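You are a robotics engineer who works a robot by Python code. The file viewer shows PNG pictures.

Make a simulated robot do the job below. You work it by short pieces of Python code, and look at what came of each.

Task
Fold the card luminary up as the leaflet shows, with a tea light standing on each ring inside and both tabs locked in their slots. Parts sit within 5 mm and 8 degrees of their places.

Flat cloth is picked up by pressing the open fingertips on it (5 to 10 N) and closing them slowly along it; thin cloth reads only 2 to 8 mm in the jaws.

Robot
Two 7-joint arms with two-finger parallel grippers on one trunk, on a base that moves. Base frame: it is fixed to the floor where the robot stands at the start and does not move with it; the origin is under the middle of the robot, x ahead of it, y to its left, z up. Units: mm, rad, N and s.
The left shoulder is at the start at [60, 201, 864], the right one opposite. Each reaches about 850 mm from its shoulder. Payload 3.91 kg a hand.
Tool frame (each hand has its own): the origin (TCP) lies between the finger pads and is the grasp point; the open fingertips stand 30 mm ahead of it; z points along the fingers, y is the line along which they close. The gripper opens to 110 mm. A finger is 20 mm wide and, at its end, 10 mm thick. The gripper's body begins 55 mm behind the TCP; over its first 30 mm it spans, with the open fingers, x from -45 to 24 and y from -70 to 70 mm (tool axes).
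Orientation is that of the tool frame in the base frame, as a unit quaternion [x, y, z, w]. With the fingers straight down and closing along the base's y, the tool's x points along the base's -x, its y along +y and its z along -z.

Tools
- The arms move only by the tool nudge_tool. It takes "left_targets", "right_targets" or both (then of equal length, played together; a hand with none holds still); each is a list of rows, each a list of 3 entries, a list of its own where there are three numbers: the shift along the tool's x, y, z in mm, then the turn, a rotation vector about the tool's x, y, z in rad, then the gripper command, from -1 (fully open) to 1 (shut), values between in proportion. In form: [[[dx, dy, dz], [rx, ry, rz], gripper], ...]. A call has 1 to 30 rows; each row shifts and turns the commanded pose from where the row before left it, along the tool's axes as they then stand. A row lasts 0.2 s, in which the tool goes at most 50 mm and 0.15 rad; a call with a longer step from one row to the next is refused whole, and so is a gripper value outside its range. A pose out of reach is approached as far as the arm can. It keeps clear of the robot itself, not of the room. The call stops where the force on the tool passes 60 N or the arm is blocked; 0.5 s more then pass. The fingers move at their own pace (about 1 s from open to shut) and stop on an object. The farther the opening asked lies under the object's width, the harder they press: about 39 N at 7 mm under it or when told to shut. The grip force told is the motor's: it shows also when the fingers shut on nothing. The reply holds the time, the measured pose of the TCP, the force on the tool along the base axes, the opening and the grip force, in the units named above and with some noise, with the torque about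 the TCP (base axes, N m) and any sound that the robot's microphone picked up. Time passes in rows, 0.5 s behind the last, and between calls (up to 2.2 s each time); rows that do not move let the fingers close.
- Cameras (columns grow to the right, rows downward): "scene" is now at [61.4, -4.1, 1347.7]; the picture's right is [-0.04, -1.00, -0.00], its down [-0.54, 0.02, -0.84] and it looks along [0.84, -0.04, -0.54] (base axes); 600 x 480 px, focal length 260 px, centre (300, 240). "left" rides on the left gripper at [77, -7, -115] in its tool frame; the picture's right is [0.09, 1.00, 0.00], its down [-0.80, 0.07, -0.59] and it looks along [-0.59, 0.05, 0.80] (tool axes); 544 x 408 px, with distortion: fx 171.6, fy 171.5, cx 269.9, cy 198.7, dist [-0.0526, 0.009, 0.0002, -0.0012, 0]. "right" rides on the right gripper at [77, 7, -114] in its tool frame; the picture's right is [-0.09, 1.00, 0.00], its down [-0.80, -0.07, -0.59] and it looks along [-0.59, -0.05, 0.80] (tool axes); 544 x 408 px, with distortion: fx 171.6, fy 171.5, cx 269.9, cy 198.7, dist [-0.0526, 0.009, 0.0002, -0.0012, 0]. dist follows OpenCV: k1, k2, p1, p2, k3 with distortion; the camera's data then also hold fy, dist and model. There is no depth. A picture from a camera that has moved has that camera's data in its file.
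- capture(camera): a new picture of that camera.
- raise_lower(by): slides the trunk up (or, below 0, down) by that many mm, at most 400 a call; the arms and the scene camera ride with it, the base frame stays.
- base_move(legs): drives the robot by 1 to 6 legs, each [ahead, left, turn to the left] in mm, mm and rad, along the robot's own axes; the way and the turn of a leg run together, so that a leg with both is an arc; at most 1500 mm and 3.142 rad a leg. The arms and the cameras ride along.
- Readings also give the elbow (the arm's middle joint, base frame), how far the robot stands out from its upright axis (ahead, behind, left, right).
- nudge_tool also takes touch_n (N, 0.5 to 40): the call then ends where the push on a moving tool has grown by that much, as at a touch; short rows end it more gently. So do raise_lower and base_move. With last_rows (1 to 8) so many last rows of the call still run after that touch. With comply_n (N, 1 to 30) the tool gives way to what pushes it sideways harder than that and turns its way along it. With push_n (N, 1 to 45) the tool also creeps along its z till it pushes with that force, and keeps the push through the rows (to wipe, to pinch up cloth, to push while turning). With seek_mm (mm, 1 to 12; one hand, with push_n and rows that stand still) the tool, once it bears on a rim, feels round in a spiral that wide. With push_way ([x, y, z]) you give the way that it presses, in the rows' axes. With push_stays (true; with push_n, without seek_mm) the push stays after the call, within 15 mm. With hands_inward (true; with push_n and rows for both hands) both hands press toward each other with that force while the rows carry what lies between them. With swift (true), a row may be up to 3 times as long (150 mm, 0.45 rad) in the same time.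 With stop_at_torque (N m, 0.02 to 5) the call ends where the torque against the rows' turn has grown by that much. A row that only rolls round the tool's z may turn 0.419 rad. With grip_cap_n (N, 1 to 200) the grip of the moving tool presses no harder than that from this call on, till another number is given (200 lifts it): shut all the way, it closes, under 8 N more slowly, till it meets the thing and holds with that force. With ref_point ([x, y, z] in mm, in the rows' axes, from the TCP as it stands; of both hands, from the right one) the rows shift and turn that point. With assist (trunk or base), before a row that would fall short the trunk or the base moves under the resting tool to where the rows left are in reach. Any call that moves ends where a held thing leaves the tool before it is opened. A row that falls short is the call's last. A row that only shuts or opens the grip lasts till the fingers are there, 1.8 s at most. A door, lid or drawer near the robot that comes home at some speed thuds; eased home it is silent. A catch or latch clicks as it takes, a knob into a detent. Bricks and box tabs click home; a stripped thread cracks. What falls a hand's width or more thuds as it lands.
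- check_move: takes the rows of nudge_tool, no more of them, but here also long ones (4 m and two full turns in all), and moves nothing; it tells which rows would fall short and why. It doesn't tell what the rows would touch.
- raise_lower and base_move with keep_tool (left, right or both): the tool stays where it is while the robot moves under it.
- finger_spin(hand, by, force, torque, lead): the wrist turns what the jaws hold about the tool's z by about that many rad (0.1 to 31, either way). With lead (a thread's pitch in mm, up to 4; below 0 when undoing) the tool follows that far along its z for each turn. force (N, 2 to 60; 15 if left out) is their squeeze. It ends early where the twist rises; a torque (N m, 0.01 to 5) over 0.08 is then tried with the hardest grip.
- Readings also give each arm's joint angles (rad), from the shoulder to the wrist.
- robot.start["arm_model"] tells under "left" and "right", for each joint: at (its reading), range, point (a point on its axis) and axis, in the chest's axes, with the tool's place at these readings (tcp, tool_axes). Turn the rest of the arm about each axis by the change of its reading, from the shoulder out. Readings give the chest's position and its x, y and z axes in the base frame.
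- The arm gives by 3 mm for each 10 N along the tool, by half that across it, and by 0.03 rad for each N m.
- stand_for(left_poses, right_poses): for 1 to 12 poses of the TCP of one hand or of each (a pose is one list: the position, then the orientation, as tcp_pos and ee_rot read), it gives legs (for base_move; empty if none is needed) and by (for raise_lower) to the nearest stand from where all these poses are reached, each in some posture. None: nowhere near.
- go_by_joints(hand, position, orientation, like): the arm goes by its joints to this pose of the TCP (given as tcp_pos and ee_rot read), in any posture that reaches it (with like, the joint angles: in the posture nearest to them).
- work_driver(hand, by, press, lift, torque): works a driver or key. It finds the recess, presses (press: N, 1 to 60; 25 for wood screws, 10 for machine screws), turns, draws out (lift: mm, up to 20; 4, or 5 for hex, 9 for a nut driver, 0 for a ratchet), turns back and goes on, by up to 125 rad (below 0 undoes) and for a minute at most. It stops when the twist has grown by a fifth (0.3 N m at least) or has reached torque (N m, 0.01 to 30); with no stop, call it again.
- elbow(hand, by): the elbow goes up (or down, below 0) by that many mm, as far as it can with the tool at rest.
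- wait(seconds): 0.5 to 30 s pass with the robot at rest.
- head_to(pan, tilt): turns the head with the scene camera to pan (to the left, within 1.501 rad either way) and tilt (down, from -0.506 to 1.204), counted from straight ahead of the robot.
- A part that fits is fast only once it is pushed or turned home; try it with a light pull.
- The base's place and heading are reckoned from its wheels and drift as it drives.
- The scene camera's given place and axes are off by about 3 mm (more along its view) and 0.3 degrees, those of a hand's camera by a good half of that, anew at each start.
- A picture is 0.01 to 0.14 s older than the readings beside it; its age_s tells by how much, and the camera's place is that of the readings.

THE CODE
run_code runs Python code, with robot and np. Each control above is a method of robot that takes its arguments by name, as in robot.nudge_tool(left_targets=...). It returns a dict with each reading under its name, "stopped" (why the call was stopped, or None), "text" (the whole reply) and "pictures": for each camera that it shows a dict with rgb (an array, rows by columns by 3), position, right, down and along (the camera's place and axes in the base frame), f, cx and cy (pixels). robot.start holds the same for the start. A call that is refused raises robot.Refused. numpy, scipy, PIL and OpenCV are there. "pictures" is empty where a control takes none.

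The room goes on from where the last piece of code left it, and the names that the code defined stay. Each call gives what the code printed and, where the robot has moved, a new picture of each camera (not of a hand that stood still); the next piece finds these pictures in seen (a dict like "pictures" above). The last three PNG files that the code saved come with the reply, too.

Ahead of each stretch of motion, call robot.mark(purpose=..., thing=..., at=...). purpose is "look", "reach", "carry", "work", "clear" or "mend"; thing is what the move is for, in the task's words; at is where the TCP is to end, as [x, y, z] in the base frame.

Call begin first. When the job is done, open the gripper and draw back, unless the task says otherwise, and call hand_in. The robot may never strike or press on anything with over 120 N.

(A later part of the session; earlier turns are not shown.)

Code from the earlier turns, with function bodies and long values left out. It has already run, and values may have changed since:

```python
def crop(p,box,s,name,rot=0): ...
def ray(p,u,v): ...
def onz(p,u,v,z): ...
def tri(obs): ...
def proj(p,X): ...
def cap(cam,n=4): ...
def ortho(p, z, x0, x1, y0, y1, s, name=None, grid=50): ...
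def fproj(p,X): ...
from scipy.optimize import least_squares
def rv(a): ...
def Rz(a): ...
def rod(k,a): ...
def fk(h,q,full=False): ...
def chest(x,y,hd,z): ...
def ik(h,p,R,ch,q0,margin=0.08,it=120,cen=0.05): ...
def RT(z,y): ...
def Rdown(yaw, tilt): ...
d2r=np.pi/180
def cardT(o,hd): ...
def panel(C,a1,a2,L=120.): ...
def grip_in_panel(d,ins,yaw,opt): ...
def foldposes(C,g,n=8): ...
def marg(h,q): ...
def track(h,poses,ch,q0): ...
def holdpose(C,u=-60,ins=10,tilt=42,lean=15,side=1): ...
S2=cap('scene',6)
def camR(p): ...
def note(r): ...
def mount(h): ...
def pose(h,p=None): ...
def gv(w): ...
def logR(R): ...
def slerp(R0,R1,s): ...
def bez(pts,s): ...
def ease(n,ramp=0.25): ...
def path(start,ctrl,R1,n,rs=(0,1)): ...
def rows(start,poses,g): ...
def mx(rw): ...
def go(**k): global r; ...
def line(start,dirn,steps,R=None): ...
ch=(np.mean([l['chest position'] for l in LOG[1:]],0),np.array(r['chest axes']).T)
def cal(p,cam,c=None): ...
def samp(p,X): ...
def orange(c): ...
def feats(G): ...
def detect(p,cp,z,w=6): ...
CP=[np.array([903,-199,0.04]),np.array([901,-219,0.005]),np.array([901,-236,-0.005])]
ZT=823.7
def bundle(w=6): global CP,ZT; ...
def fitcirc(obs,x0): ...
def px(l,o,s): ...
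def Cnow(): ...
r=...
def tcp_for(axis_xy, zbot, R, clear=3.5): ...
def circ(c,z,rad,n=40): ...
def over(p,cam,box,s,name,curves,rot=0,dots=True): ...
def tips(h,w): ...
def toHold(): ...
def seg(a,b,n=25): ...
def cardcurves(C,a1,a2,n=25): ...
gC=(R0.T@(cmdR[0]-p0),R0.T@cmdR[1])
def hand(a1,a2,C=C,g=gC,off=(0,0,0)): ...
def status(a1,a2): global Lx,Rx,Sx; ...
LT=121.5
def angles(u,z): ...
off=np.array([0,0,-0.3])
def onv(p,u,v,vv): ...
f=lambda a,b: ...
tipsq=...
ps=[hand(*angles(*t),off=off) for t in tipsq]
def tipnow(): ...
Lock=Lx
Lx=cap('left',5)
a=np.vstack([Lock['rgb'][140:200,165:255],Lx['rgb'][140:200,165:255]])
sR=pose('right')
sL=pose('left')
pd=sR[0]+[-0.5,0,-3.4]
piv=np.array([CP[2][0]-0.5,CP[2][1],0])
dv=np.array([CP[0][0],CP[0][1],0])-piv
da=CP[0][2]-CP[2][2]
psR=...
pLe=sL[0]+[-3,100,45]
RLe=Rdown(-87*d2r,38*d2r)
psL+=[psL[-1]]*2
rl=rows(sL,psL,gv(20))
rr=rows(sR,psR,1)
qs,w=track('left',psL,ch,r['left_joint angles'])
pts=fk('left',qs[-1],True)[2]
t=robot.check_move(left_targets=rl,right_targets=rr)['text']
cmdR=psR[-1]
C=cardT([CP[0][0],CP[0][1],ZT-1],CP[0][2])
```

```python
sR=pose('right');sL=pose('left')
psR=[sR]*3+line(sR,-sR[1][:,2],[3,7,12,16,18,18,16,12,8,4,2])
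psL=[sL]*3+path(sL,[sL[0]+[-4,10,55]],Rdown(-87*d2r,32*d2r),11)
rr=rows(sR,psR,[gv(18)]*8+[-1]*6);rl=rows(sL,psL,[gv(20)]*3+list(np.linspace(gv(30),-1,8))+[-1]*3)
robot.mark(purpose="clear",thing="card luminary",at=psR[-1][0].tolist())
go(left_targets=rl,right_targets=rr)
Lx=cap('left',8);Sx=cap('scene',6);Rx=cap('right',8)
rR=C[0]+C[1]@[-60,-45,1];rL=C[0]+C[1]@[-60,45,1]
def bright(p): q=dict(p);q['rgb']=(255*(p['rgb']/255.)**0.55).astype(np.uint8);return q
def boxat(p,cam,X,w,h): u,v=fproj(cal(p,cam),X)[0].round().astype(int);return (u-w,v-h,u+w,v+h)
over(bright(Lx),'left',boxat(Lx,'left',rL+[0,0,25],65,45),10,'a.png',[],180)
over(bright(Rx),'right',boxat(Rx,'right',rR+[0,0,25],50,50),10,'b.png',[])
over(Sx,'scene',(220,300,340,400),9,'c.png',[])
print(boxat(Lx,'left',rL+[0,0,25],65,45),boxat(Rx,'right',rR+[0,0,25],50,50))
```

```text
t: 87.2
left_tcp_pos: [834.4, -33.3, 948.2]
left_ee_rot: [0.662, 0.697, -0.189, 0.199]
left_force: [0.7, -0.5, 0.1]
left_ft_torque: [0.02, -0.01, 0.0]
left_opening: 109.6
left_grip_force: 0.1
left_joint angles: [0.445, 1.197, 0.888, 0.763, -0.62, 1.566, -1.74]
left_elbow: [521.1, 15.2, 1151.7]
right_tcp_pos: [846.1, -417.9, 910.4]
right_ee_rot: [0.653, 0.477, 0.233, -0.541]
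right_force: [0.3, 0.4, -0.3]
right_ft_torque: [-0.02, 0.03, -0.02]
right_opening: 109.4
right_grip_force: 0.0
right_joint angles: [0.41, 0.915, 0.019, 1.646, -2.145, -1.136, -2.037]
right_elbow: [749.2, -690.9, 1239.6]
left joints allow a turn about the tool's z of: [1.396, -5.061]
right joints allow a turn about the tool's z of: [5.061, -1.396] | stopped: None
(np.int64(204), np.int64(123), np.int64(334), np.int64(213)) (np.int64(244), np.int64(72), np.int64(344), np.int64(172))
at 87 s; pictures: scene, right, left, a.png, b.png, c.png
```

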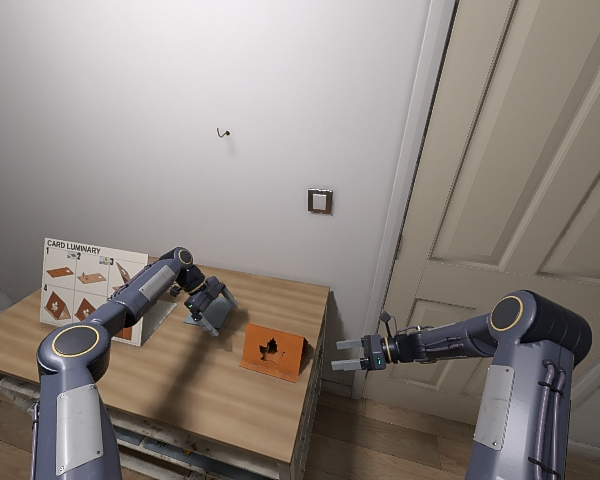

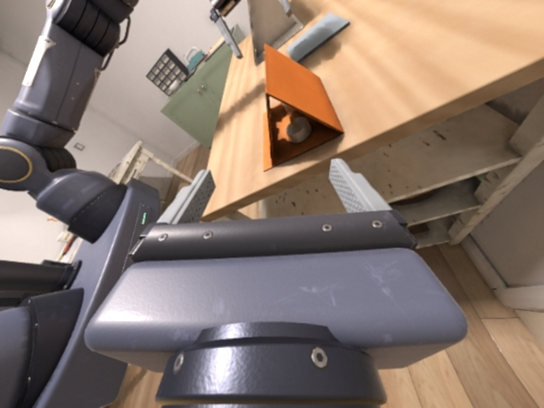

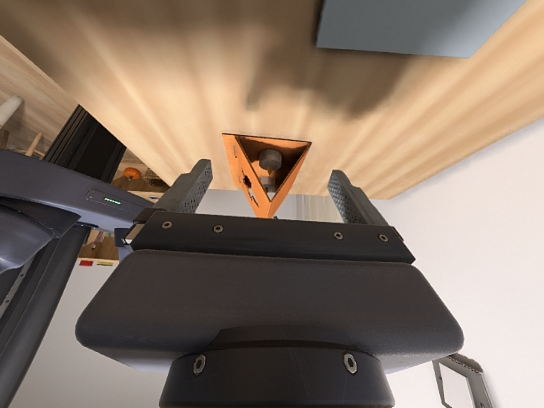

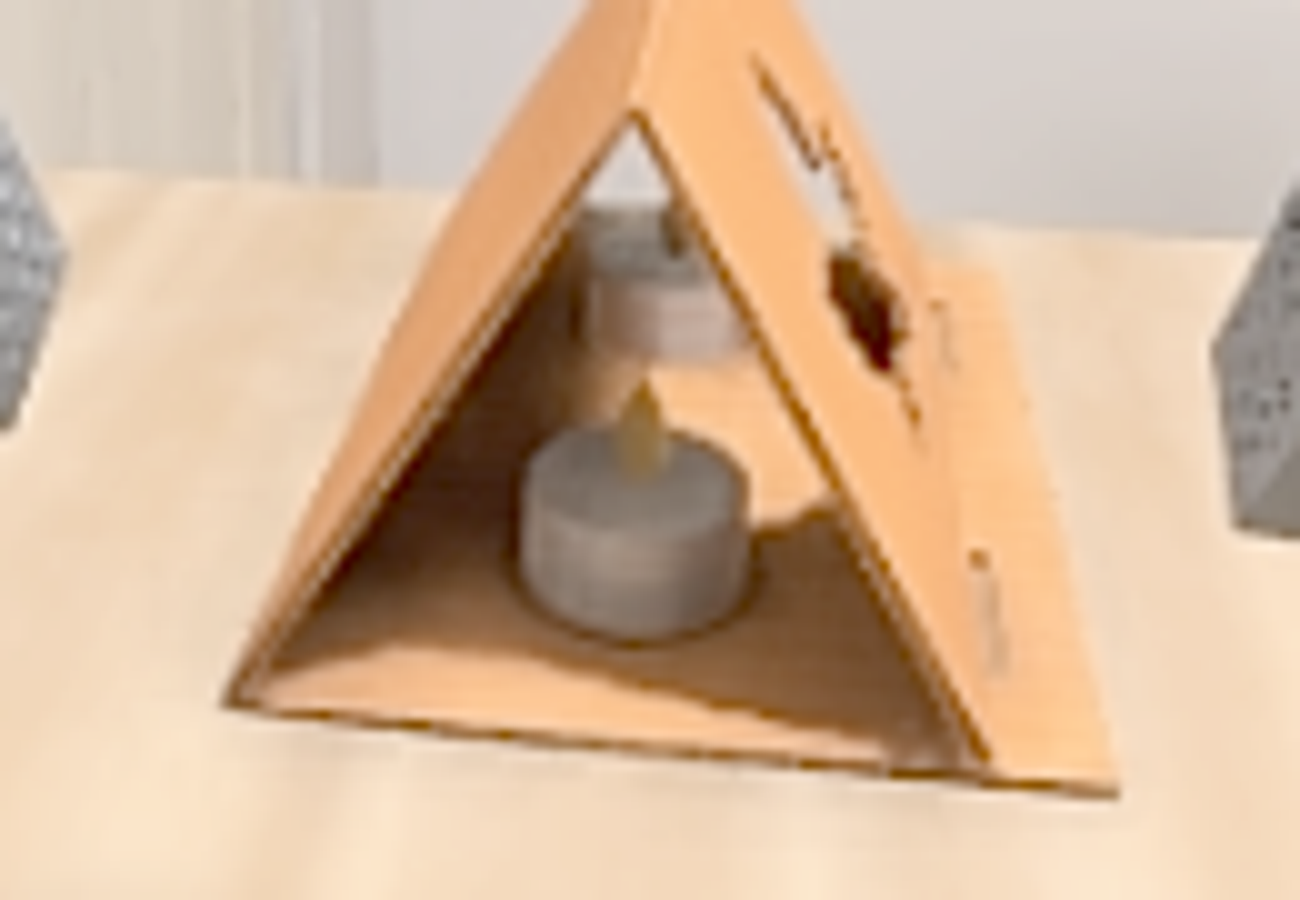

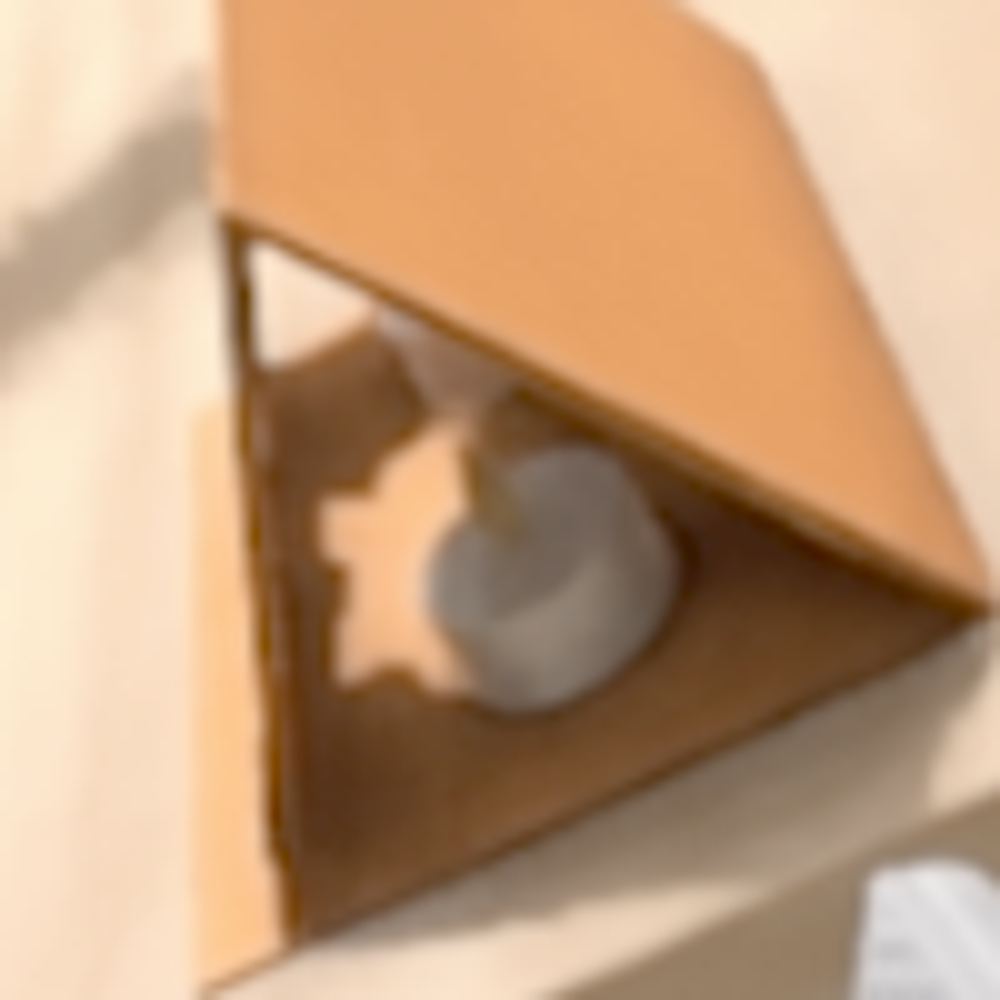

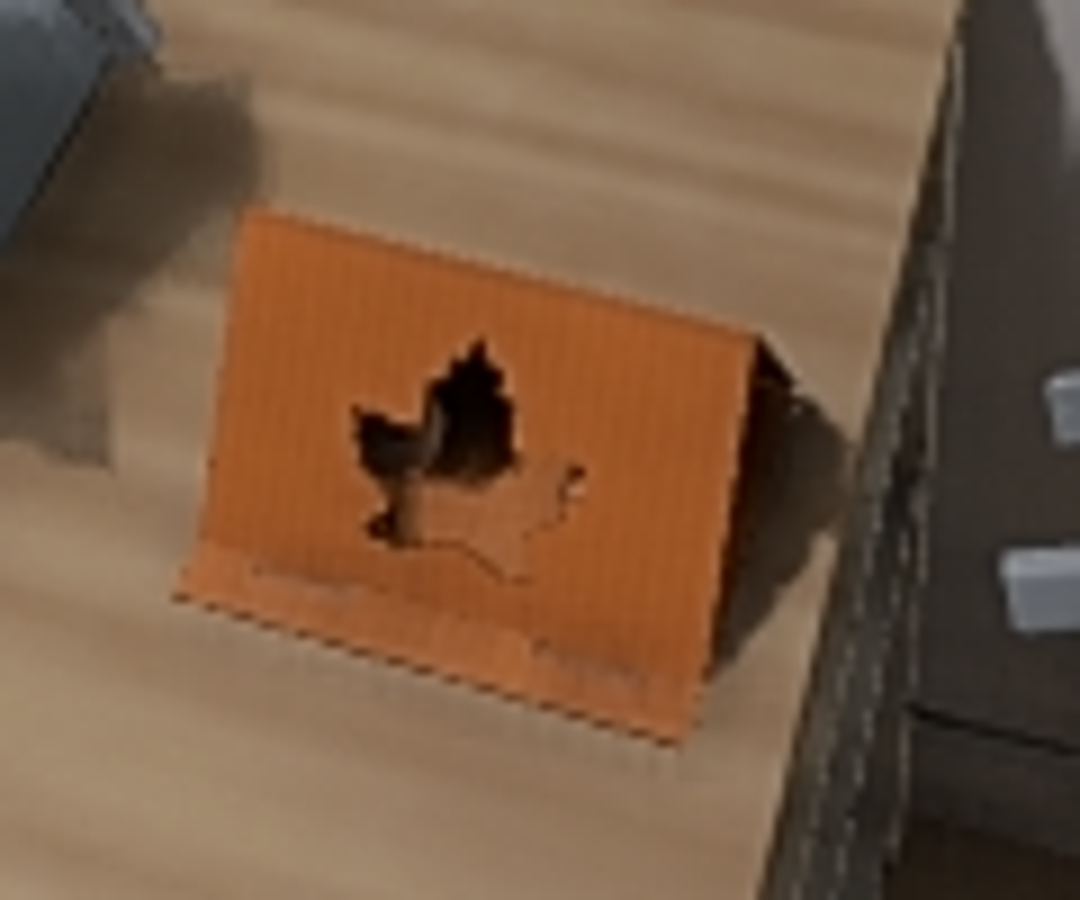

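```python
lx=cal(Lx,'left');rx=cal(Rx,'right')
fl=lambda a,b:(334-a/10,213-b/10);fr=lambda a,b:(244+a/10,72+b/10)
for nm,p,f,s,hinge,front,ridge,edge,foot in [('left',lx,fl,1,(228,702),(1120,795),(634,110),(986,757),[(520,570),(555,618),(632,640),(705,624),(746,578)]),('right',rx,fr,-1,(988,610),(200,995),(230,220),(290,935),[(470,697),(525,712),(605,682),(660,622),(680,565)])]:
    h=onz(p,*f(*hinge),ZT-1);fo=onz(p,*f(*front),ZT-1);hd=CP[0][2]
    R=Rz(hd);o=(h+fo)/2-R@[-69,s*90,0]
    pts=np.array([R.T@(onz(p,*f(*q),ZT)-o) for q in foot])[:,:2]
    c=least_squares(lambda c:np.linalg.norm(pts-c,axis=1)-19.3,[-60,s*45]).x
    C=(o,R);rg=onv(p,*f(*ridge),s*90);ed=onv(p,*f(*edge),s*90)
    print(nm,'base len',np.linalg.norm(h-fo).round(1),'light offset',c-[-60,s*45],'ridge',rg,'edge',ed,'back',np.arctan2(rg[2],rg[0])/d2r,'front slope',np.arctan2(rg[2]-ed[2],rg[0]-ed[0])/d2r)
a=np.hstack([S2['rgb'][230:400,30:340],Sx['rgb'][230:400,30:340]]);crop(dict(rgb=a),(0,0,620,170),2.8,'a.png')
```

```text
left base len 137.9 light offset [-0.068  1.337] ridge [-59.247  90.    104.381] edge [-117.307   90.       4.165] back 119.57960282329827 front slope 59.91414311308081
right base len 134.6 light offset [-0.079 -2.84 ] ridge [-59.475 -90.    102.191] edge [-115.989  -90.       2.791] back 120.19928175542285 front slope 60.37938460071709
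at 87 s; pictures: a.png
```

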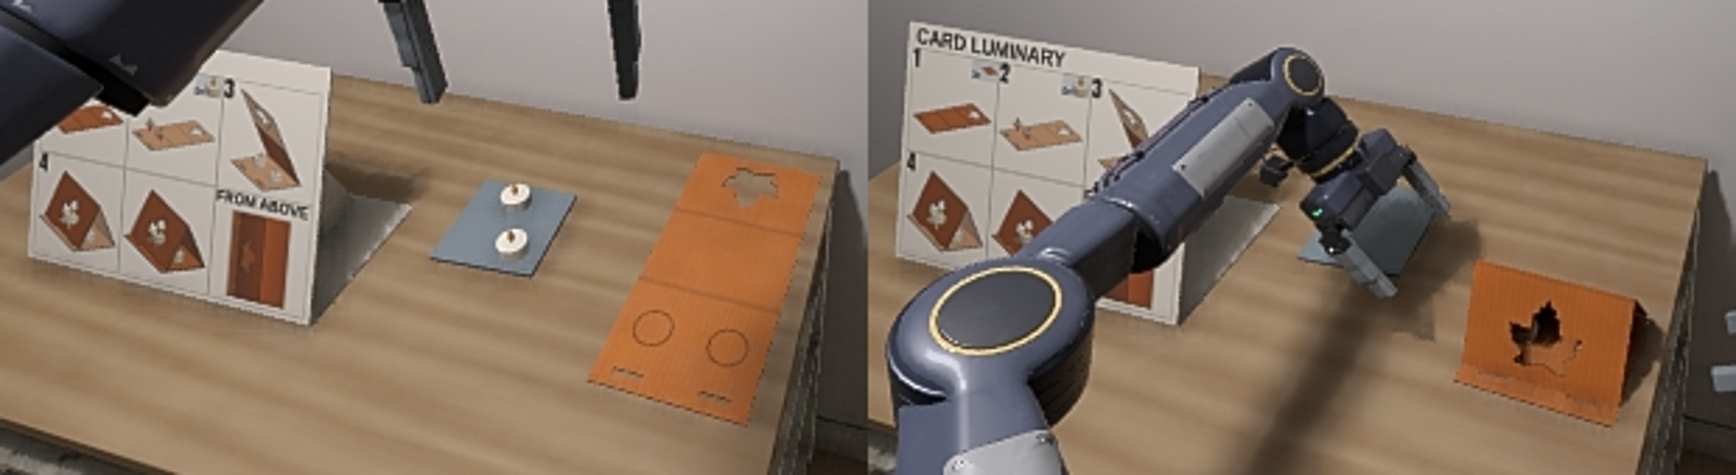

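Request:
hand_in()

```text
Handed in.
```

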